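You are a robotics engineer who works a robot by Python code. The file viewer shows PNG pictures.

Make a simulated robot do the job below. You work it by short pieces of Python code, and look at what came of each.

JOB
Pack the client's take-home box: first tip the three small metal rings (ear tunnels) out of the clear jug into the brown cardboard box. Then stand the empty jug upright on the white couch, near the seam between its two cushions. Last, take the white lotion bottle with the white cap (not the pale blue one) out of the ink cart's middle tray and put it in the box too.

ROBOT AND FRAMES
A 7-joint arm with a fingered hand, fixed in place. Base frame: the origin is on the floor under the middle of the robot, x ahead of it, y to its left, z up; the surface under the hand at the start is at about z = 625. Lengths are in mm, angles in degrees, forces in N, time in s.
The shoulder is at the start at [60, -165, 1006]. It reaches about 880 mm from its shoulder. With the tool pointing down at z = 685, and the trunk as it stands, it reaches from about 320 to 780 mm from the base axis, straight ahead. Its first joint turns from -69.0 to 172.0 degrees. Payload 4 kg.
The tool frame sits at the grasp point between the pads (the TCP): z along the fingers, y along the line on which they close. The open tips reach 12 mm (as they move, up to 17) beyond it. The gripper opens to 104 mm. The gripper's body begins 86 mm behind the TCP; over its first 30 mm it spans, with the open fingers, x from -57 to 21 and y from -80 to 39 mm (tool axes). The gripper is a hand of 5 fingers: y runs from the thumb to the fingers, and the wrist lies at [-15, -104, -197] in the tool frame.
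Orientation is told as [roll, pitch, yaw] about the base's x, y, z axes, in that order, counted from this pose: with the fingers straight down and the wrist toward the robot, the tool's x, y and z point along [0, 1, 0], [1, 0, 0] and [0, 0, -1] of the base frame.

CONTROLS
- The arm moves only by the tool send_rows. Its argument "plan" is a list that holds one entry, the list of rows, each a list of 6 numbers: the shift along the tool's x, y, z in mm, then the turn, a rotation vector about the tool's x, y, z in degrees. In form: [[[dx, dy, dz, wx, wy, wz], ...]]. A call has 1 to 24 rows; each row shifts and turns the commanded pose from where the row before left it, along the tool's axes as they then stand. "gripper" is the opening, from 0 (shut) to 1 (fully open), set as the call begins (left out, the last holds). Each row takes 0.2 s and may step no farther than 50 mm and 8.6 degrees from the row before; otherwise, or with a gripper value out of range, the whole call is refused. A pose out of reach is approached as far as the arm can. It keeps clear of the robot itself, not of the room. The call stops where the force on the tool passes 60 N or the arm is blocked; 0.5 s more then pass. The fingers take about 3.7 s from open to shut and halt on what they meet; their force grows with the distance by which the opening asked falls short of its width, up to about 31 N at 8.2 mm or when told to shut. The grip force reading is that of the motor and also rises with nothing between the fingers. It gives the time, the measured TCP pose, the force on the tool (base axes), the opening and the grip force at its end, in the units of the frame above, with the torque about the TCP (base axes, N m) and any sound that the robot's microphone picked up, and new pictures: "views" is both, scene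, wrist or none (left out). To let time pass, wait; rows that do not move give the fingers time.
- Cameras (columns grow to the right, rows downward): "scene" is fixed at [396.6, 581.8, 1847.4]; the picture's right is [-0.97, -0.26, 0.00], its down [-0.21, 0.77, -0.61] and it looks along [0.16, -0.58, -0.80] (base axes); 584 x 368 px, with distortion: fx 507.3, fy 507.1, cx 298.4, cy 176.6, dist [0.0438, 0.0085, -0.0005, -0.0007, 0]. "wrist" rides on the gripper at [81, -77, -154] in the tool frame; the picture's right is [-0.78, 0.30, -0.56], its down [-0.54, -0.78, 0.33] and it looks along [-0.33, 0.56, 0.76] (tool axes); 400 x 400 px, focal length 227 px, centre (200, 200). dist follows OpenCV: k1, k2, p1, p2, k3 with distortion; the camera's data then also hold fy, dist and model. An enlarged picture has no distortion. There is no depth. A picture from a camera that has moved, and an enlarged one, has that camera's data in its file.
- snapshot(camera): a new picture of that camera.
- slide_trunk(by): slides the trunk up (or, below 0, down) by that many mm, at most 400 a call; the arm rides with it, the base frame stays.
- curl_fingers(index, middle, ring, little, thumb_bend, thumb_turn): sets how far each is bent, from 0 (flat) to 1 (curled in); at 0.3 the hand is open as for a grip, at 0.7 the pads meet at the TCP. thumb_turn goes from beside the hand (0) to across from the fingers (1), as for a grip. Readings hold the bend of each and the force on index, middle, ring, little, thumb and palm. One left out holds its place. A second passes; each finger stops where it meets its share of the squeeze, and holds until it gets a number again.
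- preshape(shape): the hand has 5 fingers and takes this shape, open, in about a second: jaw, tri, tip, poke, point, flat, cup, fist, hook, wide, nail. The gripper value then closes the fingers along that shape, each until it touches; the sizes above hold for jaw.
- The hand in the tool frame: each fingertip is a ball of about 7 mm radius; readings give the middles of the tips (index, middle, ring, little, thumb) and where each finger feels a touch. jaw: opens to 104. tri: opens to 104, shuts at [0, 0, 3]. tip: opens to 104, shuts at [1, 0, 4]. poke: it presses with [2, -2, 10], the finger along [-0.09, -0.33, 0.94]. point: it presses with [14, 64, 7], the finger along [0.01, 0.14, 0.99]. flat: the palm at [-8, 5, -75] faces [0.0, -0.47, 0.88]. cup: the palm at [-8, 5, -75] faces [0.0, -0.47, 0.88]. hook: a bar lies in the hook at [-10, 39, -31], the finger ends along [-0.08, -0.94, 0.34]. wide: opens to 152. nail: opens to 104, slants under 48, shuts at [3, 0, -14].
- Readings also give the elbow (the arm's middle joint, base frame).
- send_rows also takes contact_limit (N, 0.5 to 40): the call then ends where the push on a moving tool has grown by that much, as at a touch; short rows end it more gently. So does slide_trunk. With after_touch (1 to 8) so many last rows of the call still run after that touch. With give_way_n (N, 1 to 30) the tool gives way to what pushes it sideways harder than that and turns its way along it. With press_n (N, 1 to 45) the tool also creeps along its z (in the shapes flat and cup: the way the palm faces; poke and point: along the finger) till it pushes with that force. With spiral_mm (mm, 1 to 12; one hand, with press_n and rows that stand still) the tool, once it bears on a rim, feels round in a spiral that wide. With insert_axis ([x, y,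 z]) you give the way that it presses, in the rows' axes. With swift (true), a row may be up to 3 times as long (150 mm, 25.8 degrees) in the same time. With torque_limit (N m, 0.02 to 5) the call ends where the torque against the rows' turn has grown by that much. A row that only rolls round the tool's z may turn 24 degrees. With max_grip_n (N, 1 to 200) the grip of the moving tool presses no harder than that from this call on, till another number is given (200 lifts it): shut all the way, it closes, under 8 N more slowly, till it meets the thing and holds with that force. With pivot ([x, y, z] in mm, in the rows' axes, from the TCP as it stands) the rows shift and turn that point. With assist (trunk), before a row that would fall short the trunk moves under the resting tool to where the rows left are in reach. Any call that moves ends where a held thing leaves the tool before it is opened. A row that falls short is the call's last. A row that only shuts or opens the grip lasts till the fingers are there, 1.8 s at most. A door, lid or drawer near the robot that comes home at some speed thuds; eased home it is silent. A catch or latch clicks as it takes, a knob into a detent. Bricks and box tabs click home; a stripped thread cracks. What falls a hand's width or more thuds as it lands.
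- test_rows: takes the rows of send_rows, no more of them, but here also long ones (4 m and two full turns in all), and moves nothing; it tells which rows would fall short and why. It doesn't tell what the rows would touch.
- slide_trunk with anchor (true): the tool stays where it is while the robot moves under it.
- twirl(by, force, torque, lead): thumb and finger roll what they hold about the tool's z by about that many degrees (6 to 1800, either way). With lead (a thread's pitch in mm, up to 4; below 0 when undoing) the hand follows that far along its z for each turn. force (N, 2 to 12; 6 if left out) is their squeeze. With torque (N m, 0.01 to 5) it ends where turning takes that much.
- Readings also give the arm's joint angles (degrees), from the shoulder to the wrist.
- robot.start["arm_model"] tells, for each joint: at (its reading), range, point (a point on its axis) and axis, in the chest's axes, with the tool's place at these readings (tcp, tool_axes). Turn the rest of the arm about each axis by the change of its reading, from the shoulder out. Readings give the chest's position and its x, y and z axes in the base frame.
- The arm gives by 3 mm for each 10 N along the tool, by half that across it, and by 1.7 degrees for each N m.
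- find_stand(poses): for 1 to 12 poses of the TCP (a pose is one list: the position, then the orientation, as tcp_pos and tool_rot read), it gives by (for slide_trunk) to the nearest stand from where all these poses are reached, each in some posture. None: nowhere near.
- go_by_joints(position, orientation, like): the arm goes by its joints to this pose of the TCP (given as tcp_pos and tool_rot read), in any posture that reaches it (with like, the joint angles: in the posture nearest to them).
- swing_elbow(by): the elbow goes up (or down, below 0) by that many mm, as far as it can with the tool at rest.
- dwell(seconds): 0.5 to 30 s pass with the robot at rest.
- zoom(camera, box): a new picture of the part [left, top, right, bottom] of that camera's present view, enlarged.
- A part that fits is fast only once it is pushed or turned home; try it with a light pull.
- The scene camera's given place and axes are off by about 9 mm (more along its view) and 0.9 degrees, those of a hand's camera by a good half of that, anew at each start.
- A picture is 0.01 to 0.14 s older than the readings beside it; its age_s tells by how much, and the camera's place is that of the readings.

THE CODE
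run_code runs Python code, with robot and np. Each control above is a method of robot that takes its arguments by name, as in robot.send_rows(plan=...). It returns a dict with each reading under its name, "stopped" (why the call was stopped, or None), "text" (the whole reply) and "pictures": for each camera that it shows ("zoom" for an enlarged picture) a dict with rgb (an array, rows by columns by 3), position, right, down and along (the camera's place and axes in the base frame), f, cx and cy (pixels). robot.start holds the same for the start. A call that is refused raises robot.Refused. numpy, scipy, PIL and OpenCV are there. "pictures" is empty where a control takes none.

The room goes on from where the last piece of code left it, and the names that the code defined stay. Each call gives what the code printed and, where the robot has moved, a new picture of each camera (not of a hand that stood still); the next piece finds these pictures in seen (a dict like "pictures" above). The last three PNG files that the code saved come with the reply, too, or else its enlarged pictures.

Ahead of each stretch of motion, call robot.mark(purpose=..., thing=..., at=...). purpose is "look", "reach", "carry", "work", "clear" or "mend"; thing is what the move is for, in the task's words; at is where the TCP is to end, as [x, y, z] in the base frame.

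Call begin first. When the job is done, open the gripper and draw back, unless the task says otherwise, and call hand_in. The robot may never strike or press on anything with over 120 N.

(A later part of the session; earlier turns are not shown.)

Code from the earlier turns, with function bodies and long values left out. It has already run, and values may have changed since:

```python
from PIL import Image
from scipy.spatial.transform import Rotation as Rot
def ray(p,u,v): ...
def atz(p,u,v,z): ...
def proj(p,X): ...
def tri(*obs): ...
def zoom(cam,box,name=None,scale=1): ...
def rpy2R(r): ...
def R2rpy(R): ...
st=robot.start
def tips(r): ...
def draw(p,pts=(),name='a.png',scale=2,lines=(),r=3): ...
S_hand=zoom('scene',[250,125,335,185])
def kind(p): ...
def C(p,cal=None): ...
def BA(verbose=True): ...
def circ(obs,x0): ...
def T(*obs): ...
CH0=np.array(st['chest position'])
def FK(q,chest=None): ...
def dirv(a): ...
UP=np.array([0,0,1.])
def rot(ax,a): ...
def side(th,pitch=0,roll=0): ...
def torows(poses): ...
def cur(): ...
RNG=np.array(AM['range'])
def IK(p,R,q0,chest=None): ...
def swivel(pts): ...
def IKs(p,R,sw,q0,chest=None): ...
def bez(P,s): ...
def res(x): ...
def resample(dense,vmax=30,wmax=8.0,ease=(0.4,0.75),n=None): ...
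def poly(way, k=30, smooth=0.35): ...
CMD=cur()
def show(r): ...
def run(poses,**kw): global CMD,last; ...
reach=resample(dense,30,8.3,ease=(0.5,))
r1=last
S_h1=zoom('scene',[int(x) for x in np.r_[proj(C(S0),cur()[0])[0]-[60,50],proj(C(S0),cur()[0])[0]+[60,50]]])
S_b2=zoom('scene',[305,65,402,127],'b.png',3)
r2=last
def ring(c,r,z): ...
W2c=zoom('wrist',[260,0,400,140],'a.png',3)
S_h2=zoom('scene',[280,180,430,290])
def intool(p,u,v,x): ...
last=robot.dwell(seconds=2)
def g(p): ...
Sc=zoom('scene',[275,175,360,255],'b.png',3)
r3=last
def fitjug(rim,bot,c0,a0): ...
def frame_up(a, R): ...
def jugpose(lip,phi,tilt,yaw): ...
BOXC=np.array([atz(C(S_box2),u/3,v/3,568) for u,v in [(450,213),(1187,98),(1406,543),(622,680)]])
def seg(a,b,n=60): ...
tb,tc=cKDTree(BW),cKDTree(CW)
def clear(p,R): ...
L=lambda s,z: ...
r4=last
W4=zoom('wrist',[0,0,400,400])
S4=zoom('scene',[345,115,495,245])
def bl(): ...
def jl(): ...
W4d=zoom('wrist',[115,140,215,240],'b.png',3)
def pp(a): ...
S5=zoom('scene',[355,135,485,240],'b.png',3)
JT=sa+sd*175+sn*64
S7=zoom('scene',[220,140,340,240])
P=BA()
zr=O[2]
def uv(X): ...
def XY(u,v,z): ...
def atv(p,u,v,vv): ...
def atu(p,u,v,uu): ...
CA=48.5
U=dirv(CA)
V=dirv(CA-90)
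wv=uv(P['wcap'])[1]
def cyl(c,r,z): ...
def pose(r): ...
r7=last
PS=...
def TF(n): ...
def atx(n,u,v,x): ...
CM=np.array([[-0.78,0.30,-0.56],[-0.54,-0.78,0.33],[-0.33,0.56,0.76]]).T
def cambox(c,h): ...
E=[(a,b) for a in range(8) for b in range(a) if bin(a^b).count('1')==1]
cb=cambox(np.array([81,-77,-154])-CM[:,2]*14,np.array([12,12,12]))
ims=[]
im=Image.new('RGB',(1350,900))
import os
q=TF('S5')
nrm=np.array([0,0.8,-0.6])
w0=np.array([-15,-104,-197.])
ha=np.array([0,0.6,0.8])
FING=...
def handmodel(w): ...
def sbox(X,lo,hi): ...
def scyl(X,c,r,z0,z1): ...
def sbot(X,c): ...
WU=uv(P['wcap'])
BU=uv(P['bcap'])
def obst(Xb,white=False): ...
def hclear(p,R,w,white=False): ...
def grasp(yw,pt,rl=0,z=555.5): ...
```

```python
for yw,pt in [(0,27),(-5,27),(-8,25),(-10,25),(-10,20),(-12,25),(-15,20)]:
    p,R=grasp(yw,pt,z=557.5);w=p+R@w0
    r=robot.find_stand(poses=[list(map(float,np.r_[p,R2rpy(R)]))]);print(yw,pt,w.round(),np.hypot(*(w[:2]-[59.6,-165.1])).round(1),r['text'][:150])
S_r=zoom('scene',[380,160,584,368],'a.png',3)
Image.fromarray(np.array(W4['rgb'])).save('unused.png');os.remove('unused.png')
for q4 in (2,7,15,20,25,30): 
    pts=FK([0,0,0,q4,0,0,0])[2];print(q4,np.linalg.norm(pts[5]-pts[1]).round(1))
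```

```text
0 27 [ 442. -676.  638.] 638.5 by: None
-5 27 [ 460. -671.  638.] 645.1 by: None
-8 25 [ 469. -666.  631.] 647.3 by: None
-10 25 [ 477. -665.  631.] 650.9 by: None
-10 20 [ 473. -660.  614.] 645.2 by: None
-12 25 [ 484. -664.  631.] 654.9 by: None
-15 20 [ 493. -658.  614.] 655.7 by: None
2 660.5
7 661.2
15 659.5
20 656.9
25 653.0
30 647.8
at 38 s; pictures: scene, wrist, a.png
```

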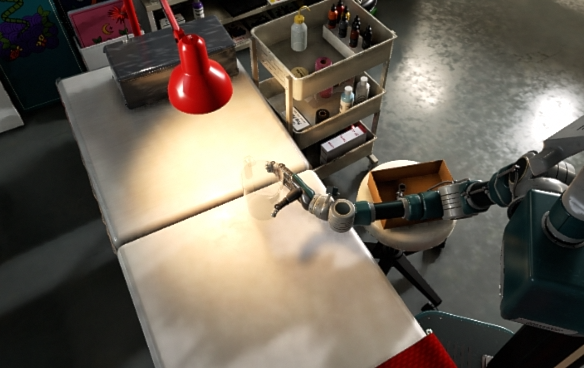

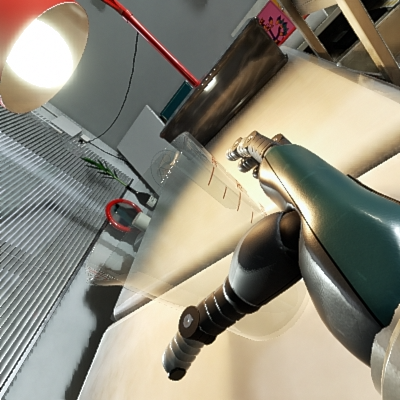

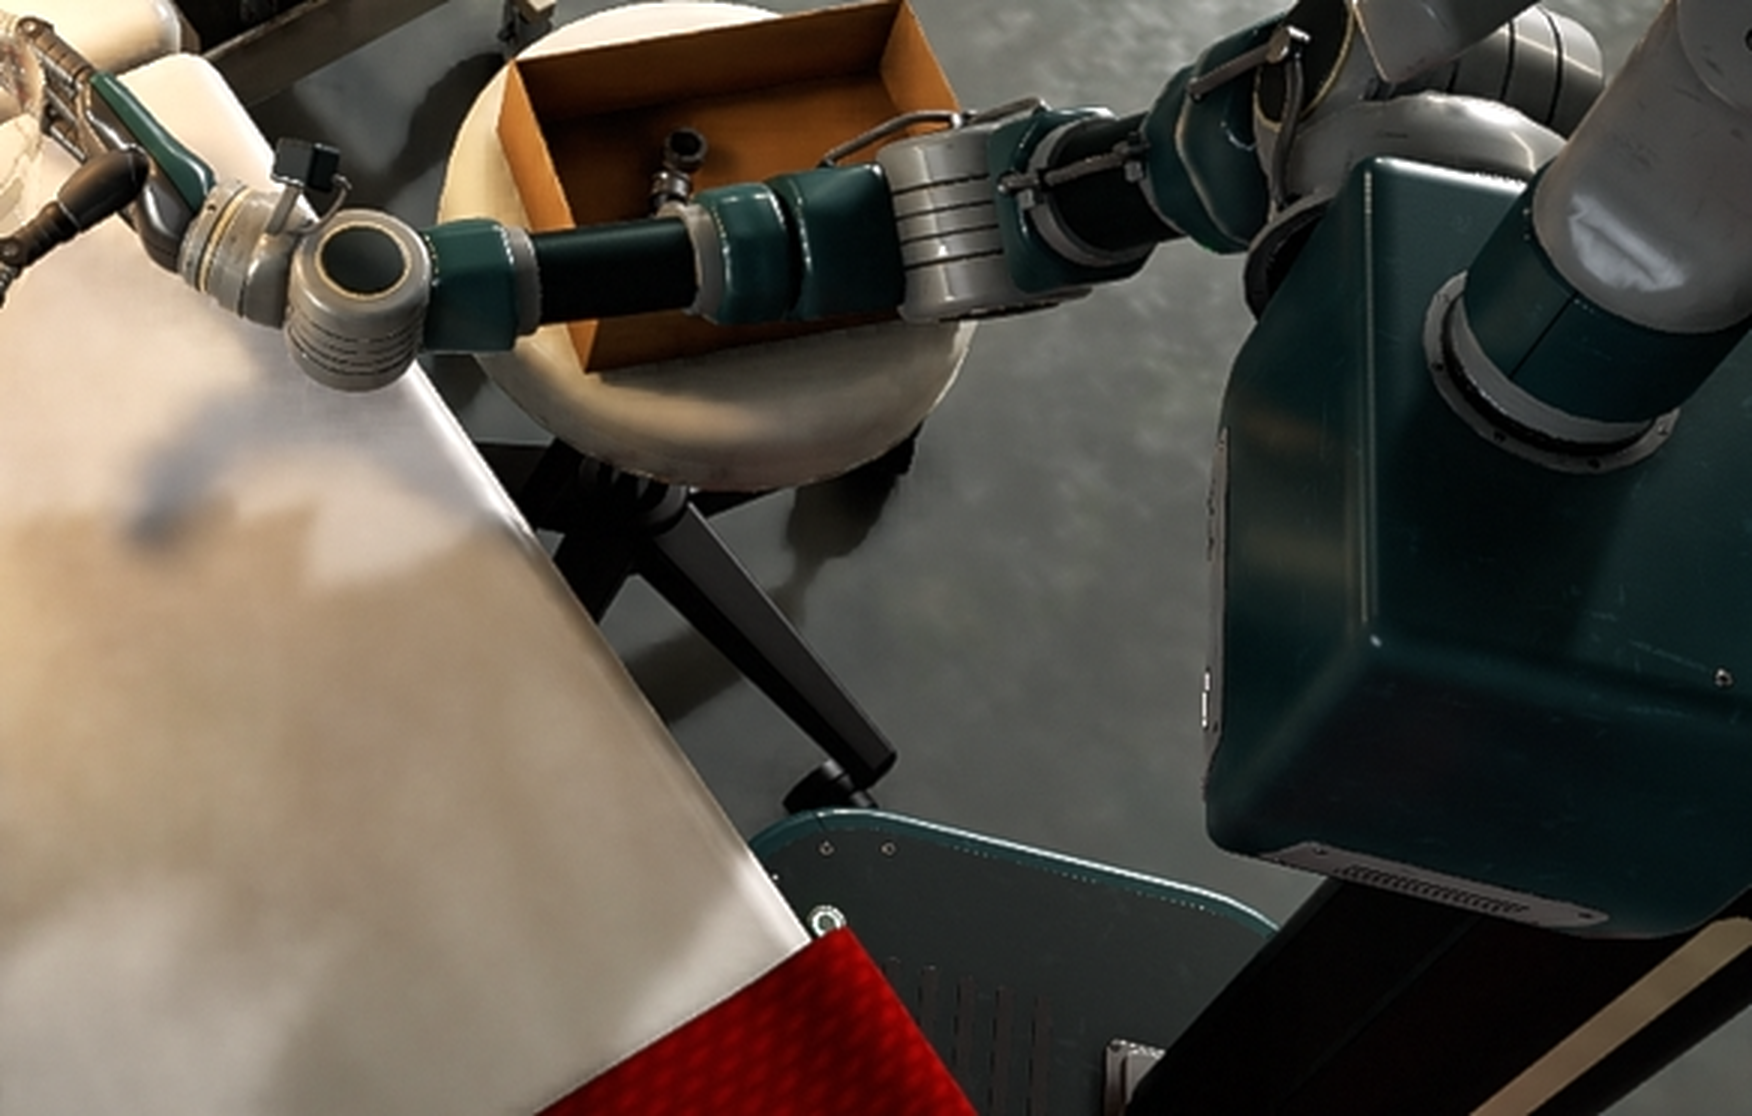

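```python
p,R=grasp(-8,25,z=557.5)
for back in (10,20,30,40,60,90):
    pb=p-dirv(-51)*back;w=pb+R@w0
    print(back,np.hypot(*(w[:2]-[59.6,-165.1])).round(1),robot.find_stand(poses=[list(map(float,np.r_[pb,R2rpy(R)]))])['text'][:100])
for up in (375,320,290,260):
    way=[CMD,(CMD[0]+[-80,-30,60],CMD[1]),(p-V*200+UP*up,R),(p-V*50+UP*up,R),(p-V*20+UP*up,R),(p+UP*up,R)]
    print(up,np.linalg.norm(p+UP*up+R@w0-[59.6,-165.1,1008]).round(1),robot.test_rows(plan=[torows(way)])['text'].split('\n')[0])
for z in (1050,1080,1110,1140): print(z,[atz(C(S_r),u/3,v/3,z).round() for u,v in [(1368,165),(1372,640)]])
for z in (800,830,860,900): print(z,[atz(C(S_r),u/3,v/3,z).round() for u,v in [(1210,835)]])
print([atz(C(S_r),u/3,v/3,635).round() for u,v in [(848,928),(975,1112),(805,940)]])
```

```text
10 637.3 by: None
20 627.3 by: -400.0
30 617.3 by: -300.0
40 607.3 by: -300.0
60 587.3 by: -300.0
90 557.3 by: -300.0
375 647.3 every row is in reach
320 649.8 every row is in reach
290 653.1 every row is in reach
260 657.8 every row is in reach
1050 [array([  98.,  -97., 1050.]), array([  99.,   97., 1050.])]
1080 [array([ 109.,  -72., 1080.]), array([ 110.,  115., 1080.])]
1110 [array([ 120.,  -47., 1110.]), array([ 120.,  133., 1110.])]
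1140 [array([ 131.,  -21., 1140.]), array([ 131.,  151., 1140.])]
800 [array([ 72.,  52., 800.])]
830 [array([ 81.,  67., 830.])]
860 [array([ 90.,  82., 860.])]
900 [array([102., 102., 900.])]
[array([180.,  57., 635.]), array([118., 125., 635.]), array([198.,  67., 635.])]
at 38 s; pictures: scene, wrist
```

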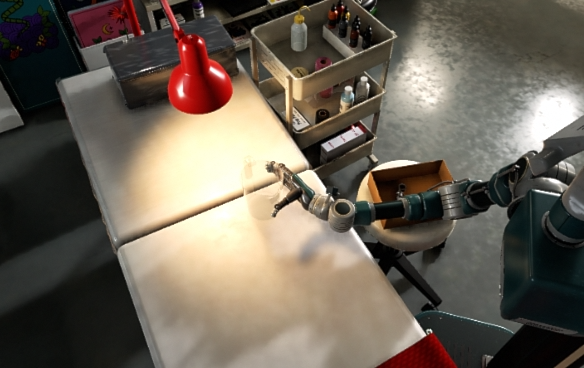

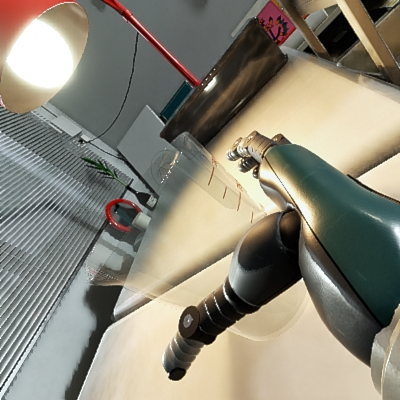

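```python
def sim(path,q,chest):
    out=[]
    for p,R in path:
        q,pts=IK(p,R,q,chest);out.append((q.copy(),pts))
    return out
def armclear(pts):
    A=np.vstack([seg(pts[1],pts[3],15),seg(pts[3],pts[5],15)])
    return int(tb.query(A)[0].min()-58),int(tc.query(A)[0].min()-58)
pgb,Rgb=grasp(-8,25,z=557.5)
phi_=pgb-dirv(-49.5)*150+UP*140
way=[CMD,(CMD[0]-CMD[1][:,2]*120+UP*35,CMD[1]),(np.array([500,-440,745.]),side(-12,12)),(phi_,Rgb)]
path=resample(poly(way,smooth=0.4),38,7,ease=(0.35,0.7));print(len(path),phi_)
ch=np.array(last['chest position']);o=sim(path,last['joint angles'],ch)
Sw,Nw=handmodel(150)
for (p,R),(q,pts) in list(zip(path,o)):
    H=p+Sw[:,:3]@R.T
    print(p.round(),q.round(),pts[3].round(),round(swivel(pts)),armclear(pts),'jug',round((scyl(H,JT,60,627,772)-Sw[:,3]).min()),'cart',min(v[0] for v in hclear(p,R,150).values()))
for sw in (50,65,80,95):
    q1_,pts,c=IKs(phi_,Rgb,sw,o[-1][0],ch);print('sw',sw,q1_.round(),pts[3].round())
    p2=phi_-UP*90
    for dz in np.linspace(0,220,12): q1_,pts=IK(p2,Rgb,q1_,ch-UP*(90+dz))
    print('   down',q1_.round(),pts[3].round(),round(swivel(pts)),armclear(pts))
    for s in np.linspace(0,1,12): q1_,pts=IK(p2+(pgb-p2)*s,Rgb,q1_,ch-UP*310)
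    print('   in',q1_.round(),pts[3].round(),round(swivel(pts)),armclear(pts))
```

```text
21 [ 412.98 -760.2   701.36]
[ 684. -198.  708.] [ 16.  24. -28.  86. 120.  39.  -4.] [ 164. -294.  711.] 37 (91, 12) jug 1 cart 276
[ 672. -203.  712.] [ 14.  25. -27.  89. 121.  39.  -5.] [ 154. -302.  711.] 38 (92, 16) jug 9 cart 273
[ 650. -212.  720.] [ 11.  28. -26.  95. 123.  41.  -7.] [ 134. -317.  713.] 40 (95, 24) jug 25 cart 268
[ 617. -225.  732.] [  5.  32. -24. 103. 126.  42.  -8.] [ 105. -339.  719.] 43 (103, 39) jug 50 cart 265
[ 588. -245.  741.] [  0.  36. -22. 109. 128.  45.  -9.] [  79. -358.  728.] 47 (111, 61) jug 71 cart 256
[ 566. -273.  745.] [ -4.  38. -19. 113. 130.  49. -10.] [  59. -371.  737.] 50 (119, 81) jug 86 cart 240
[ 550. -306.  747.] [ -7.  40. -16. 115. 133.  54. -11.] [  46. -379.  744.] 52 (125, 97) jug 98 cart 224
[ 537. -340.  746.] [ -9.  41. -13. 116. 135.  59. -12.] [  37. -384.  749.] 53 (130, 110) jug 112 cart 214
[ 524. -374.  746.] [-11.  42.  -9. 117. 138.  63. -13.] [  31. -388.  753.] 54 (133, 122) jug 130 cart 207
[ 512. -409.  744.] [-12.  42.  -6. 117. 140.  67. -14.] [  26. -392.  757.] 55 (137, 133) jug 152 cart 199
[ 501. -444.  742.] [-13.  43.  -3. 115. 143.  69. -15.] [  22. -397.  762.] 56 (140, 144) jug 177 cart 191
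[ 491. -479.  738.] [-14.  44.   0. 114. 145.  71. -15.] [  20. -401.  767.] 58 (142, 154) jug 206 cart 183
[ 480. -513.  734.] [-15.  45.   3. 111. 148.  72. -15.] [  19. -406.  771.] 59 (145, 165) jug 236 cart 174
[ 471. -548.  730.] [-15.  46.   6. 108. 151.  73. -16.] [  19. -410.  775.] 60 (148, 176) jug 268 cart 164
[ 461. -583.  725.] [-14.  47.   8. 104. 153.  73. -16.] [  22. -414.  779.] 60 (151, 188) jug 292 cart 155
[ 452. -618.  721.] [-13.  48.  10. 100. 155.  73. -17.] [  27. -418.  783.] 61 (153, 200) jug 302 cart 146
[ 442. -653.  716.] [-11.  48.  11.  95. 157.  73. -17.] [  35. -422.  786.] 61 (148, 212) jug 315 cart 136
[ 432. -688.  711.] [ -9.  49.  12.  89. 159.  73. -18.] [  45. -426.  790.] 61 (147, 225) jug 329 cart 125
[ 423. -723.  706.] [ -6.  51.  11.  82. 160.  72. -19.] [  58. -430.  795.] 60 (149, 238) jug 346 cart 103
[ 416. -748.  703.] [ -3.  51.  11.  77. 161.  71. -19.] [  69. -433.  798.] 59 (151, 248) jug 359 cart 88
[ 413. -760.  701.] [ -1.  52.  10.  74. 161.  71. -20.] [  75. -434.  800.] 59 (152, 253) jug 366 cart 80
sw 50 [  1.  46.  16.  74. 156.  68. -25.] [  82. -415.  779.]
   down [  6.  61.  25.  89. 171.  87. -46.] [  95. -466.  544.] 48 (-52, 204)
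   in [ 60.  55. -10.  27. 154.  52. -40.] [ 243. -440.  615.] 34 (-6, 204)
sw 65 [ -2.  55.   6.  74. 164.  72. -16.] [  73. -445.  815.]
   down [ -4.  71.  23.  89. 181.  88. -35.] [  71. -488.  592.] 64 (-7, 204)
   in [ 61.  56. -19.  27. 161.  53. -38.] [ 238. -445.  621.] 43 (-2, 204)
sw 80 [ -2.  64.  -6.  74. 173.  74.  -6.] [  74. -469.  856.]
   down [-19.  79.  28.  89. 190.  87. -25.] [  58. -501.  640.] 77 (28, 204)
   in [-81. 122.  27.  27. 244.  44. -11.] [ 248. -448.  712.] 145 (60, 204)
sw 95 [  4.  72. -24.  74. 182.  74.   3.] [  86. -486.  899.]
   down [  2. 106. -23.  89. 214.  76.   1.] [  76. -493.  788.] 117 (75, 204)
   in [-81. 122.  26.  27. 245.  44. -11.] [ 249. -448.  712.] 146 (60, 204)
at 38 s; pictures: none, as the robot has not moved
```

```python
def IK(p,R,q0,chest=None):
    q=np.array(q0,float)
    for it in range(80):
        t,Rt,pts,ax=FK(q,chest)
        e=np.r_[(p-t)/300,Rot.from_matrix(R@Rt.T).as_rotvec()]
        if np.linalg.norm(e)<2e-4:break
        J=np.array([np.r_[np.cross(ax[i],t-pts[i])/300,ax[i]] for i in range(7)]).T
        for k in range(2):
            dq=J.T@np.linalg.solve(J@J.T+1e-4*np.eye(6),e)
            bad=((q>=RNG[:,1])&(dq>0))|((q<=RNG[:,0])&(dq<0))
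            if not bad.any():break
            J[:,bad]=0
        q=np.clip(q+np.degrees(dq)*min(1,0.1/np.abs(dq).max()),RNG[:,0],RNG[:,1])
    return q,pts
GT=np.array([-1,0,7.])
def gp(u,v,z,yw,pt,tilt=0):
    R=rot(U,-tilt)@side(CA-90+yw,pt);return XY(u,v,z)-R@GT,R
print(gp(0,0,0,0,25,25)[1][:,2])
yw,pt=-8,22
A=gp(82,-70,665,yw,4)
way=[CMD,(CMD[0]-CMD[1][:,2]*120+UP*35,CMD[1]),(np.array([500,-440,730.]),side(-12,3)),A]
path=resample(poly(way,smooth=0.4),38,7,ease=(0.35,0.7));o=sim(path,last['joint angles'],ch);print(len(path),o[-1][0].round(),swivel(o[-1][1]))
ent=resample(poly([A,gp(76,-30,590,yw,6),gp(66,30,568,yw,18),gp(61,65,557.5,yw,pt)]),20,4)
ext=resample(poly([gp(61,65,557.5,yw,pt),gp(62,58,590,yw,pt),gp(66,22,625,yw,pt,17),gp(72,-30,655,yw,pt,25),gp(85,-90,690,yw,pt,22)]),20,4)
for sw in (None,65,80):
    q=o[-1][0] if sw is None else IKs(*A,sw,o[-1][0],ch)[0]
    print('sw',sw,q.round(),FK(q,ch)[2][3])
    for dz in np.linspace(0,290,20): q,pts=IK(*A,q,ch-UP*dz)
    oo=sim(ent+ext,q,ch-UP*290)
    for (p,R),(q,pts) in list(zip(ent+ext,oo))[::2]: print('  ',uv(p).round(),q.round(),pts[3].round(),round(swivel(pts)),armclear(pts)[0])
```

```text
[ 0.75 -0.66  0.  ]
21 [  7.  42.   6.  55. 127.  59.  13.] 52.24417514235313
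sw None [  7.  42.   6.  55. 127.  59.  13.] [ 110.32 -395.41  762.93]
   [ 83. -77. 666.] [  3.  59.  24.  89. 156.  75. -27.] [  87. -461.  553.] 50 -47
   [ 81. -66. 646.] [  4.  59.  21.  85. 155.  73. -25.] [  91. -459.  550.] 51 -54
   [ 79. -47. 612.] [  8.  58.  16.  78. 153.  70. -21.] [ 103. -455.  546.] 51 -52
   [ 74. -19. 586.] [ 16.  58.  10.  68. 154.  66. -22.] [ 129. -454.  552.] 50 -55
   [ 68.  18. 573.] [ 32.  57.   2.  54. 156.  61. -30.] [ 174. -451.  573.] 45 -35
   [ 63.  51. 563.] [ 50.  54.  -5.  34. 152.  53. -34.] [ 225. -441.  606.] 37 -14
   [ 62.  59. 561.] [ 56.  54.  -8.  27. 150.  50. -34.] [ 240. -437.  621.] 34 -4
   [ 63.  54. 583.] [ 54.  55.  -6.  34. 153.  53. -38.] [ 230. -442.  617.] 35 -1
   [ 64.  37. 607.] [ 42.  57.  -1.  48. 155.  58. -32.] [ 197. -451.  594.] 40 -13
   [ 66.  19. 622.] [ 32.  59.   3.  57. 153.  59. -23.] [ 169. -456.  579.] 45 -32
   [ 70. -12. 642.] [ 19.  60.  10.  68. 151.  63. -16.] [ 133. -461.  567.] 49 -53
   [ 75. -45. 661.] [  9.  60.  17.  79. 152.  68. -15.] [ 104. -463.  560.] 52 -48
   [ 82. -78. 680.] [  2.  60.  24.  89. 155.  74. -21.] [  82. -464.  558.] 52 -40
   [ 86. -97. 691.] [ -1.  60.  28.  95. 157.  77. -24.] [  73. -464.  555.] 51 -35
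sw 65 [  7.  48.  -5.  55. 136.  64.  18.] [ 107.44 -416.48  783.92]
   [ 83. -77. 666.] [ -6.  69.  21.  89. 164.  79. -16.] [  66. -485.  601.] 65 -5
   [ 81. -66. 646.] [ -3.  69.  16.  85. 164.  77. -14.] [  73. -484.  599.] 67 -12
   [ 79. -47. 612.] [  3.  67.   8.  78. 162.  74. -11.] [  87. -480.  592.] 67 -27
   [ 74. -19. 586.] [ 15.  65.  -1.  68. 162.  69. -14.] [ 116. -474.  586.] 64 -37
   [ 68.  18. 573.] [ 33.  62.  -8.  54. 163.  62. -25.] [ 164. -463.  592.] 55 -29
   [ 63.  51. 563.] [ 51.  57. -14.  34. 159.  54. -31.] [ 219. -447.  614.] 45 -9
   [ 62.  59. 561.] [ 57.  55. -16.  27. 156.  50. -31.] [ 236. -441.  626.] 42 -1
   [ 63.  54. 583.] [ 54.  57. -15.  34. 159.  54. -35.] [ 224. -448.  624.] 43 3
   [ 64.  37. 607.] [ 42.  61. -11.  48. 161.  59. -28.] [ 187. -461.  608.] 50 -5
   [ 66.  19. 622.] [ 32.  64.  -7.  57. 159.  61. -17.] [ 157. -469.  599.] 56 -26
   [ 70. -12. 642.] [ 18.  67.  -1.  68. 159.  67.  -8.] [ 119. -478.  599.] 63 -21
   [ 75. -45. 661.] [  3.  70.   9.  79. 161.  73.  -5.] [  86. -486.  608.] 68 -7
   [ 82. -78. 680.] [ -9.  70.  22.  89. 164.  78.  -9.] [  62. -488.  610.] 68 2
   [ 86. -97. 691.] [-12.  68.  28.  95. 164.  81. -14.] [  53. -485.  601.] 64 1
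sw 80 [  9.  55. -20.  55. 147.  68.  24.] [ 111.29 -437.9   811.48]
   [ 83. -77. 666.] [ -6.  69.  21.  89. 164.  79. -16.] [  66. -485.  601.] 65 -5
   [ 81. -66. 646.] [ -3.  69.  16.  85. 164.  77. -14.] [  73. -484.  599.] 67 -12
   [ 79. -47. 612.] [  3.  67.   8.  78. 162.  74. -11.] [  87. -480.  592.] 67 -27
   [ 74. -19. 586.] [ 15.  65.  -1.  68. 162.  69. -14.] [ 116. -474.  586.] 64 -37
   [ 68.  18. 573.] [ 33.  62.  -8.  54. 163.  62. -25.] [ 164. -463.  592.] 55 -29
   [ 63.  51. 563.] [ 51.  57. -14.  34. 159.  54. -31.] [ 219. -447.  614.] 45 -9
   [ 62.  59. 561.] [ 57.  55. -16.  27. 156.  50. -31.] [ 236. -441.  626.] 42 -1
   [ 63.  54. 583.] [ 54.  57. -15.  34. 159.  54. -35.] [ 224. -448.  624.] 43 3
   [ 64.  37. 607.] [ 42.  61. -11.  48. 161.  59. -28.] [ 187. -461.  608.] 50 -5
   [ 66.  19. 622.] [ 32.  64.  -7.  57. 159.  61. -17.] [ 157. -469.  599.] 56 -26
   [ 70. -12. 642.] [ 18.  67.  -1.  68. 159.  67.  -8.] [ 119. -478.  599.] 63 -21
   [ 75. -45. 661.] [  3.  70.   9.  79. 161.  73.  -5.] [  86. -486.  608.] 68 -7
   [ 82. -78. 680.] [ -9.  70.  22.  89. 164.  78.  -9.] [  62. -488.  610.] 68 2
   [ 86. -97. 691.] [-12.  68.  28.  95. 164.  81. -14.] [  53. -485.  601.] 64 1
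at 38 s; pictures: none, as the robot has not moved
```

```python
keys={'A':gp(82,-70,665,yw,4),'mid':gp(72,-30,655,yw,pt,25),'in':gp(66,22,625,yw,pt,17),'grasp':gp(61,65,557.5,yw,pt)}
for n,K in keys.items():
    print(n)
    cc=ch-UP*290
    qs=IKs(*K,40,[30,55,0,50,150,60,-20],cc)[0]
    for rng in (range(40,-181,-10),range(40,181,10)):
        q=qs.copy()
        for sw in rng:
            q,pts,c=IKs(*K,sw,q,cc)
            if sw%30==0 and abs(sw)<170 and abs(sw)>20: print('   ',sw,q.round(),pts[3].round(),armclear(pts))
```

```text
A
    30 [ 13.  47.  30.  89. 146.  68. -40.] [ 129. -421.  504.] (-53, 211)
    -30 [ 46.  18.  58.  89. 127.  38. -78.] [ 296. -284.  504.] (-52, 98)
    -60 [  65.   10.   76.   89.  130.   20. -106.] [ 363. -240.  583.] (-20, 18)
    -90 [  85.    8.   95.   89.  190.   10. -189.] [ 393. -231.  690.] (45, 22)
    -120 [ 105.   13.  113.   89.  233.   24. -254.] [ 377. -258.  798.] (60, 127)
    -150 [ 124.   24.  130.   89.  233.   41. -279.] [ 321. -315.  877.] (61, 200)
    60 [ -2.  65.  21.  89. 161.  78. -20.] [  73. -477.  583.] (-19, 211)
    90 [-40.  84.  36.  89. 178.  82.   1.] [  57. -504.  690.] (48, 211)
    120 [-186.   75.  160.   89.  196.   79.   23.] [  87. -495.  798.] (61, 211)
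    150 [-205.   56.  155.   89.  211.   70.   43.] [ 154. -451.  877.] (61, 211)
mid
    30 [ 19.  48.  26.  76. 140.  59. -26.] [ 147. -424.  515.] (-52, 211)
    -30 [ 47.  22.  59.  76. 117.  29. -59.] [ 293. -307.  515.] (-52, 114)
    -60 [ 65.  15.  77.  76. 117.  11. -84.] [ 353. -272.  583.] (-33, 46)
    -90 [  83.   14.   97.   76.  238.    9. -229.] [ 382. -267.  676.] (25, 36)
    -120 [ 101.   19.  116.   76.  245.   26. -260.] [ 371. -294.  769.] (52, 119)
    -150 [ 117.   29.  134.   76.  235.   42. -276.] [ 324. -345.  837.] (65, 195)
    60 [  9.  65.  10.  76. 155.  69.  -8.] [ 100. -475.  583.] (-31, 211)
    90 [ 13.  83. -18.  76. 172.  74.  11.] [  89. -502.  676.] (30, 211)
    120 [ 146.   78. -175.   76.  190.   74.   31.] [ 117. -497.  769.] (60, 211)
    150 [ 142.   60. -195.   76.  208.   68.   50.] [ 177. -462.  837.] (69, 211)
in
    30 [ 32.  51.  16.  58. 142.  55. -28.] [ 185. -434.  552.] (-39, 211)
    -30 [ 53.  29.  56.  58. 107.  30. -52.] [ 296. -344.  552.] (-47, 136)
    -60 [ 67.  23.  76.  58.  85.  16. -56.] [ 342. -317.  604.] (-21, 84)
    -90 [ 82.  22.  97.  58. -13.   5.  17.] [ 363. -313.  675.] (28, 74)
    -120 [ 97.  27. 117.  58. -88.  18.  66.] [ 355. -333.  745.] (60, 128)
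    -150 [ 110.   35.  137.   58. -110.   32.   61.] [ 319. -371.  797.] (80, 194)
    60 [ 30.  65.  -9.  58. 160.  62. -12.] [ 149. -473.  604.] (-22, 211)
    90 [ 55.  77. -60.  58. 179.  65.   4.] [ 141. -493.  675.] (33, 211)
    120 [ 113.   74. -143.   58.  198.   63.   20.] [ 162. -489.  745.] (69, 211)
    150 [ 125.   61. -180.   58.  216.   56.   36.] [ 207. -462.  797.] (86, 211)
grasp
    30 [ 56.  53.  -4.  27. 147.  49. -35.] [ 243. -434.  619.] (-6, 211)
    -30 [ 63.  41.  50.  27.  96.  37. -45.] [ 287. -398.  619.] (-5, 178)
    -60 [ 71.  37.  74.  27.  65.  30. -43.] [ 306. -387.  640.] (7, 158)
    -90 [ 79.  37.  98.  27.  26.  25. -32.] [ 315. -385.  668.] (25, 154)
    -120 [ 88.  39. 123.  27. -19.  24. -15.] [ 311. -393.  697.] (44, 169)
    -150 [ 94.  44. 148.  27. -59.  29.  -2.] [ 297. -409.  718.] (57, 196)
    60 [ 60.  59. -36.  27. 170.  52. -26.] [ 228. -450.  640.] (8, 211)
    90 [ 71.  63. -75.  27. 194.  51. -17.] [ 225. -458.  668.] (28, 211)
    120 [  86.   62. -117.   27.  217.   48.   -8.] [ 234. -457.  697.] (47, 211)
    150 [  95.   57. -155.   27.  242.   43.   -2.] [ 252. -446.  718.] (60, 211)
at 38 s; pictures: none, as the robot has not moved
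```

```python
print('model check',sim(reach,st['joint angles'],CH0)[-1][0].round(),r2['joint angles'])
pr=CMD[0]-CMD[1][:,2]*112+UP*38+CMD[1][:,1]*10
robot.mark(purpose='clear',thing='empty jug',at=list(map(float,pr)))
Rr=CMD[1]
run(resample([(p,Rr) for p in bez([CMD[0],CMD[0]-Rr[:,2]*60+UP*15,pr],np.linspace(0,1,21))],28))
robot.mark(purpose='reach',thing='white lotion bottle',at=list(map(float,gp(61,65,557.5,yw,pt)[0])))
last=robot.preshape(shape='tri');print(last['text'])
r8=last
S8=zoom('scene',[280,135,390,225]);draw(C(S8),tips(last),'a.png',3)
W8=zoom('wrist',[150,110,370,330]);draw(C(W8),tips(last),'b.png',3)
S8j=zoom('scene',[220,145,310,240],'c.png',2)
```

```text
model check [  3.  30. -52. 120. 114.  85. -10.] [-3.9, 23.8, -43.6, 120.0, 109.9, 77.5, -13.5]
stopped None; time_s 39.9; tcp_pos [579.9, -250.1, 752.1]; tool_rot [88.1, -1.9, -68.1]; ft_force [0.2, 0.0, 0.6]; moment [0.01, -0.01, -0.01]; gripper_width 152.1; finger_force 0.1; finger forces [0.0, 0.1, 0.0, 0.0, 0.1, 0.0]; joint angles [-1.7, 38.1, -20.3, 111.7, 129.0, 44.2, -8.6]; elbow [73.3, -370.1, 734.8]; chest position [0.3, -3.5, 1008.9]; []
err [-3.5 -0.8  1.6] 0.14
time_s: 40.8
tcp_pos: [581.1, -249.8, 751.0]
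tool_rot: [88.1, -1.9, -68.1]
ft_force: [0.2, 0.1, -0.7]
moment: [0.01, -0.01, -0.01]
gripper_width: 102.5
finger_force: 0.0
shape: tri
bend: [0.29, 0.29, 0.91, 0.91, 0.29, 0.98]
finger forces: [0.0, 0.1, 0.0, 0.0, 0.1, 0.0]
fingertips: [[8.8, 60.4, 2.9], [-8.7, 60.6, 3.3], [-25.1, -5.6, -49.6], [-36.4, -7.8, -55.1], [2.1, -60.1, 1.0]]
joint angles: [-1.6, 38.0, -20.3, 111.5, 128.9, 44.1, -8.5]
elbow: [73.3, -370.1, 734.8]
trunk travel left (down, up): [-504.0, 406.0]
chest position: [0.5, -3.5, 1008.9]
chest axes: [[1.0, 0.0, -0.0013], [0.0, 1.0, 0.0028], [0.0013, -0.0028, 1.0]]
at 41 s; pictures: scene, wrist, a.png, b.png, c.png
```

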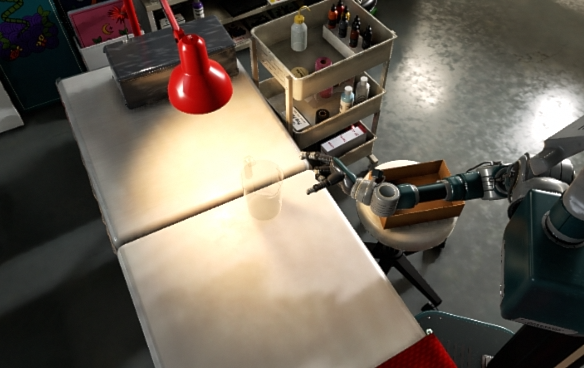

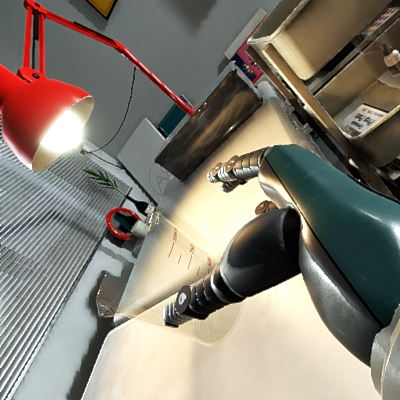

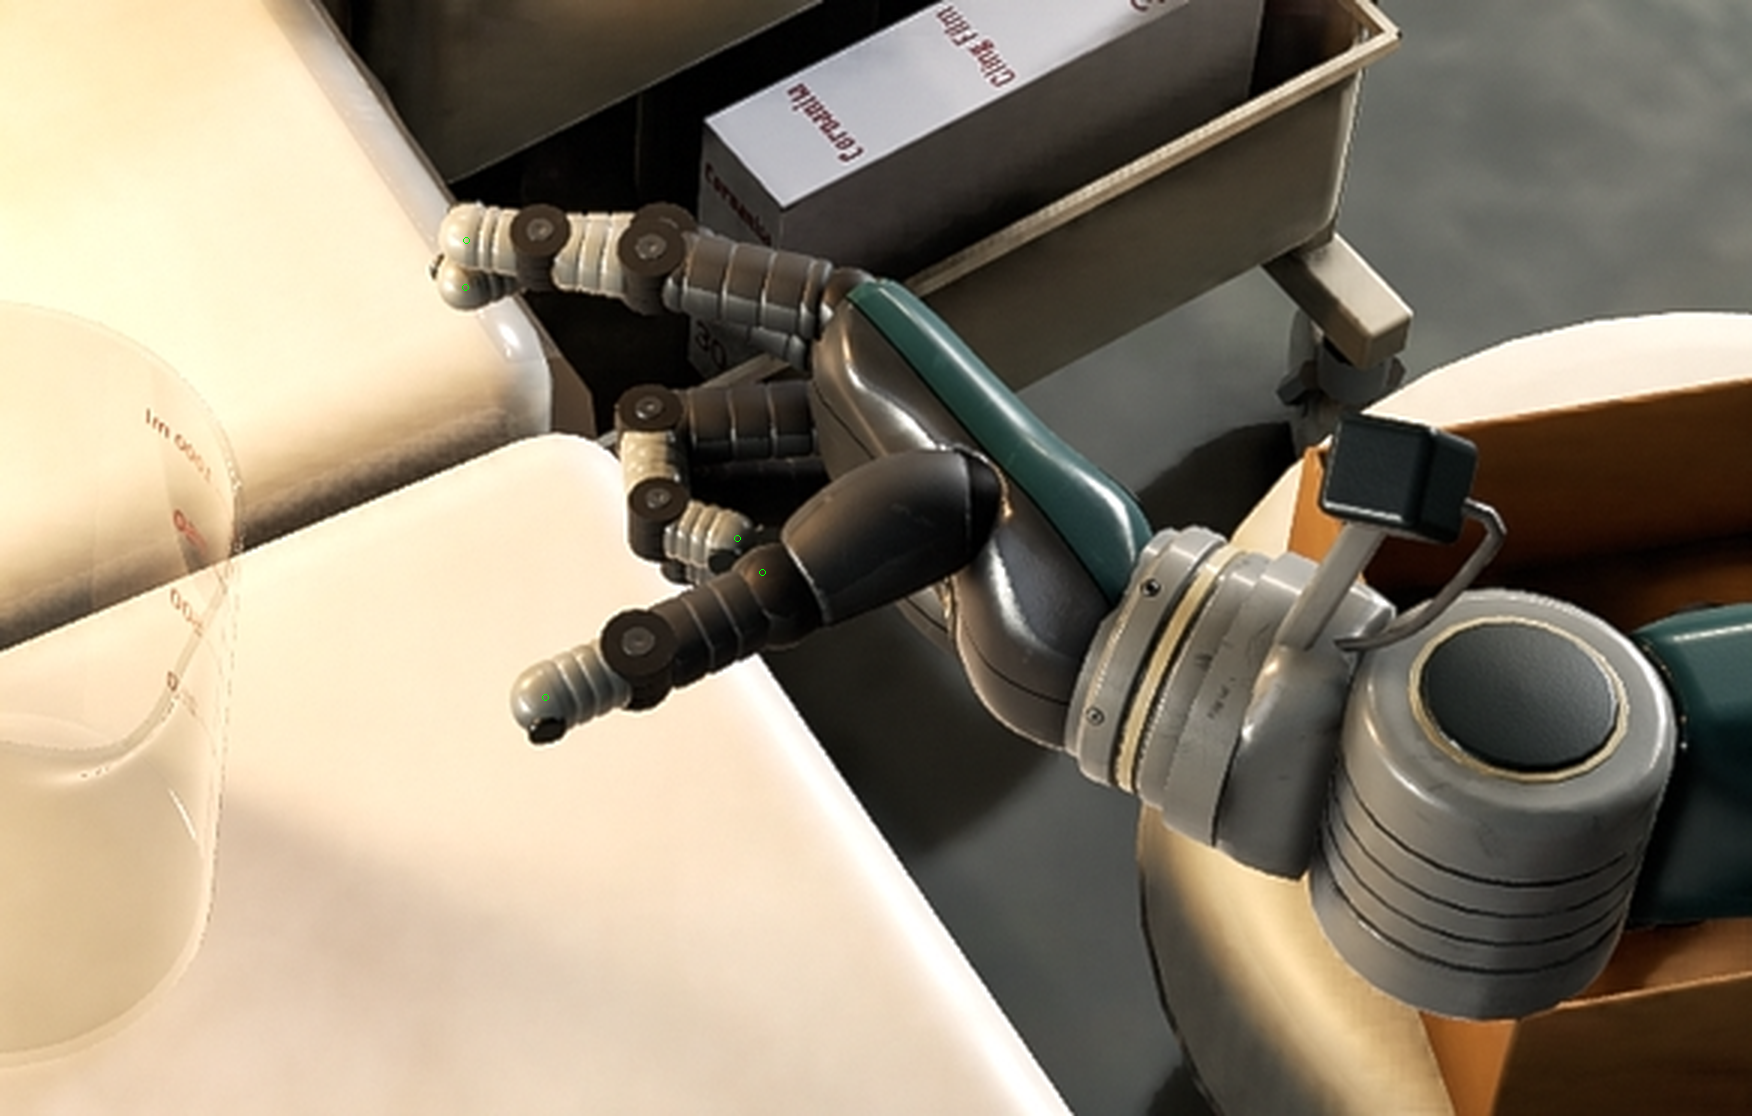

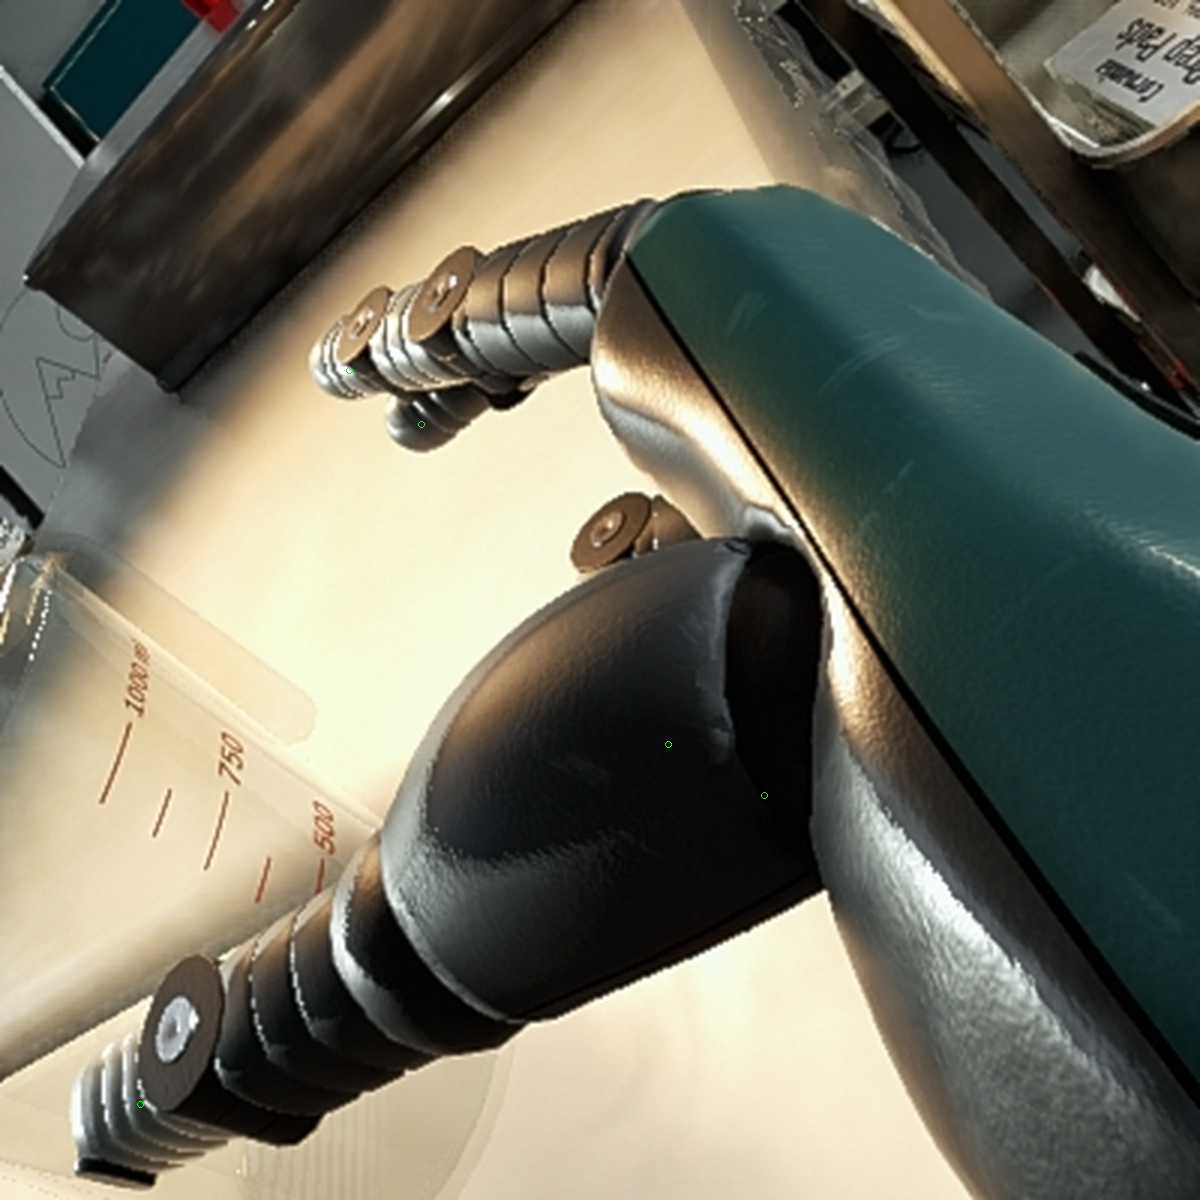

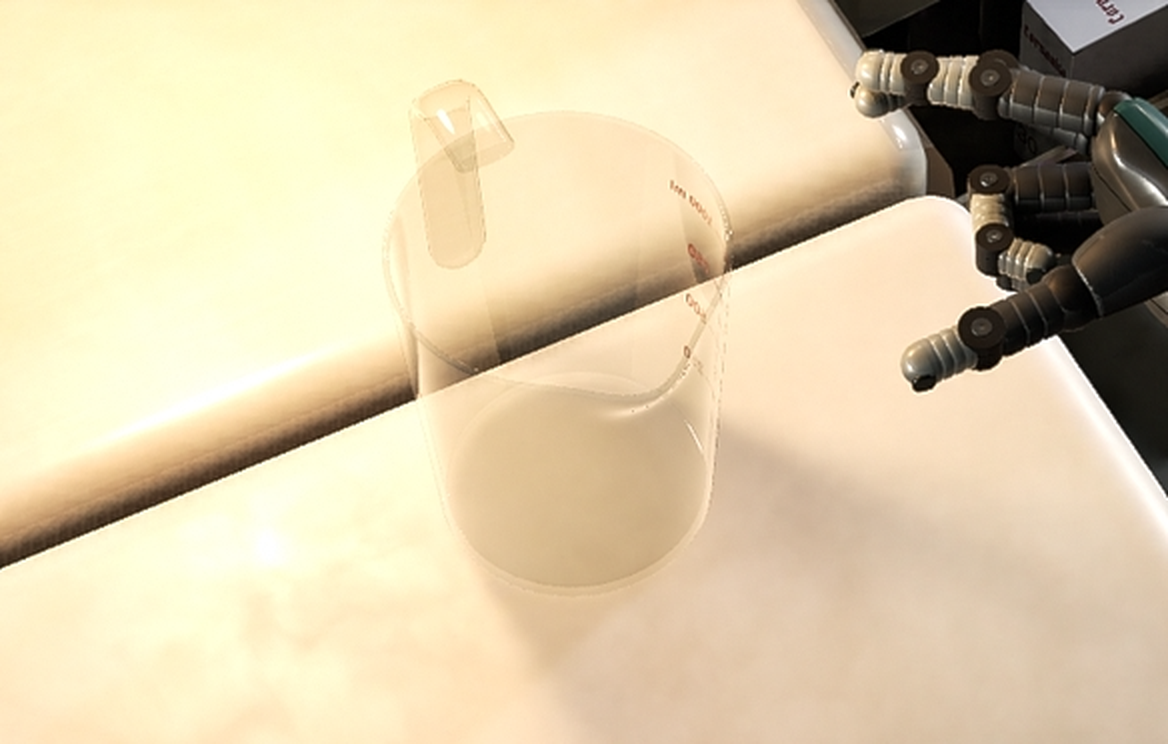

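```python
PS['S8']=(S8,pose(r8));PS['W8']=(W8,pose(r8))
for n,a,b in [('rPIP',(647,407),(607,530)),('iPIP',(648,246),(444,290)),('iDIP',(540,229),(362,323)),('tIP',(634,642),(175,1028))]:
    print(n,tri((TF('S8'),a[0]/3,a[1]/3),(TF('W8'),b[0]/3,b[1]/3)))
print('rDIP',atx('S8',655/3,497/3,-19))
FING={'i':([[10,28,-73],[9,48,-38],[9,56,-14],[9,60,3]],[11,9.5,8.5,7.5]),'m':([[-11,32,-68],[-10,62,-43],[-9,65,-14],[-9,60,4]],[11,10,8.5,7.5]),
't':([[0,-20,-92],[0,-38,-55],[1,-54,-20],[1,-60,2]],[19,15,11,8.5])}
FIX={'r':([[-33,28,-70],[-29,27,-31],[-26,4,-30],[-25,-6,-50]],[11,10,9,7.5]),'l':([[-50,20,-79],[-44,19,-44],[-39,0,-40],[-36,-8,-55]],[10,9.5,8.5,7])}
hm0=handmodel
def handmodel(w):
    S,N=hm0(w);S=list(S);N=list(N)
    for n,(K,r) in FIX.items():
        K=np.array(K,float)
        for i in range(3):
            for t in np.linspace(0,1,5): S.append(np.r_[K[i]+(K[i+1]-K[i])*t,r[i]+(r[i+1]-r[i])*t]);N.append(n)
    return np.array(S),np.array(N)
GT=np.array([0,0,7.])
def gp(u,v,z,yw,pt,tilt=0,rl=0):
    R=rot(U,-tilt)@side(CA-90+yw,pt,rl);return XY(u,v,z)-R@GT,R
print(gp(0,0,0,0,25,0,-5)[1][:,1])
for rl in (0,-6):
  for yw in (-3,-6,-9,-12):
    for pt in (24,28,32):
        p,R=gp(61,65,557.5,yw,pt,0,rl);w=p+R@w0;c=hclear(p,R,40,True);c.pop('bin')
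        S,N=handmodel(40);m=(N=='r')|(N=='l');c['white']=round((sbot(uv(p+S[m,:3]@R.T),WU)-S[m,3]).min())
        print(rl,yw,pt,c,np.hypot(*(w[:2]-[59.6,-165.1])).round(),w[2].round())
```

```text
rPIP (array([-22.58,  31.63, -34.33]), [0.0, 0.0])
iPIP (array([ 17.49,  47.22, -36.64]), [0.5, 0.5])
iDIP (array([ 17.09,  55.34, -13.26]), [0.2, 0.2])
tIP (array([ 11.27, -54.33, -18.86]), [0.2, 0.2])
rDIP [-19.    4.  -32.1]
[-0.63 -0.77  0.08]
0 -3 24 {'rim': (5, 'l'), 'top': (41, 'cam'), 'post': (3, 'm'), 'blue': (19, 't'), 'white': 17} 638.0 627.0
0 -3 28 {'rim': (9, 'l'), 'top': (30, 'cam'), 'post': (2, 'm'), 'blue': (19, 't'), 'white': 19} 643.0 640.0
0 -3 32 {'rim': (14, 'l'), 'top': (19, 'cam'), 'post': (2, 'm'), 'blue': (19, 't'), 'white': 21} 649.0 653.0
0 -6 24 {'rim': (5, 'l'), 'top': (36, 'cam'), 'post': (5, 'm'), 'blue': (18, 't'), 'white': 17} 642.0 627.0
0 -6 28 {'rim': (9, 'l'), 'top': (25, 'cam'), 'post': (5, 'm'), 'blue': (18, 't'), 'white': 19} 648.0 640.0
0 -6 32 {'rim': (14, 'l'), 'top': (14, 'cam'), 'post': (5, 'm'), 'blue': (18, 't'), 'white': 21} 654.0 653.0
0 -9 24 {'rim': (5, 'l'), 'top': (31, 'cam'), 'post': (8, 'm'), 'blue': (17, 't'), 'white': 17} 647.0 627.0
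0 -9 28 {'rim': (9, 'l'), 'top': (20, 'cam'), 'post': (8, 'm'), 'blue': (17, 't'), 'white': 19} 653.0 640.0
0 -9 32 {'rim': (14, 'l'), 'top': (9, 'cam'), 'post': (7, 'm'), 'blue': (17, 't'), 'white': 21} 659.0 653.0
0 -12 24 {'rim': (5, 'l'), 'top': (25, 'cam'), 'post': (11, 'm'), 'blue': (16, 't'), 'white': 17} 653.0 627.0
0 -12 28 {'rim': (9, 'l'), 'top': (15, 'cam'), 'post': (11, 'm'), 'blue': (16, 't'), 'white': 19} 659.0 640.0
0 -12 32 {'rim': (14, 'l'), 'top': (4, 'cam'), 'post': (10, 'm'), 'blue': (16, 't'), 'white': 21} 665.0 653.0
-6 -3 24 {'rim': (7, 'l'), 'top': (44, 'cam'), 'post': (2, 'm'), 'blue': (20, 't'), 'white': 18} 634.0 617.0
-6 -3 28 {'rim': (11, 'l'), 'top': (34, 'cam'), 'post': (2, 'm'), 'blue': (19, 't'), 'white': 19} 638.0 631.0
-6 -3 32 {'rim': (16, 'l'), 'top': (24, 'cam'), 'post': (2, 'm'), 'blue': (19, 't'), 'white': 21} 644.0 644.0
-6 -6 24 {'rim': (7, 'l'), 'top': (39, 'cam'), 'post': (4, 'm'), 'blue': (18, 't'), 'white': 18} 638.0 617.0
-6 -6 28 {'rim': (11, 'l'), 'top': (29, 'cam'), 'post': (4, 'm'), 'blue': (18, 't'), 'white': 19} 643.0 631.0
-6 -6 32 {'rim': (16, 'l'), 'top': (19, 'cam'), 'post': (4, 'm'), 'blue': (18, 't'), 'white': 21} 648.0 644.0
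-6 -9 24 {'rim': (7, 'l'), 'top': (33, 'cam'), 'post': (6, 'm'), 'blue': (17, 't'), 'white': 18} 643.0 617.0
-6 -9 28 {'rim': (11, 'l'), 'top': (23, 'cam'), 'post': (6, 'm'), 'blue': (17, 't'), 'white': 19} 648.0 631.0
-6 -9 32 {'rim': (16, 'l'), 'top': (13, 'cam'), 'post': (6, 'm'), 'blue': (17, 't'), 'white': 21} 653.0 644.0
-6 -12 24 {'rim': (7, 'l'), 'top': (27, 'cam'), 'post': (9, 'm'), 'blue': (16, 't'), 'white': 18} 649.0 617.0
-6 -12 28 {'rim': (11, 'l'), 'top': (17, 'cam'), 'post': (9, 'm'), 'blue': (16, 't'), 'white': 19} 653.0 631.0
-6 -12 32 {'rim': (16, 'l'), 'top': (7, 'cam'), 'post': (8, 'm'), 'blue': (16, 't'), 'white': 21} 659.0 644.0
at 41 s; pictures: none, as the robot has not moved
```

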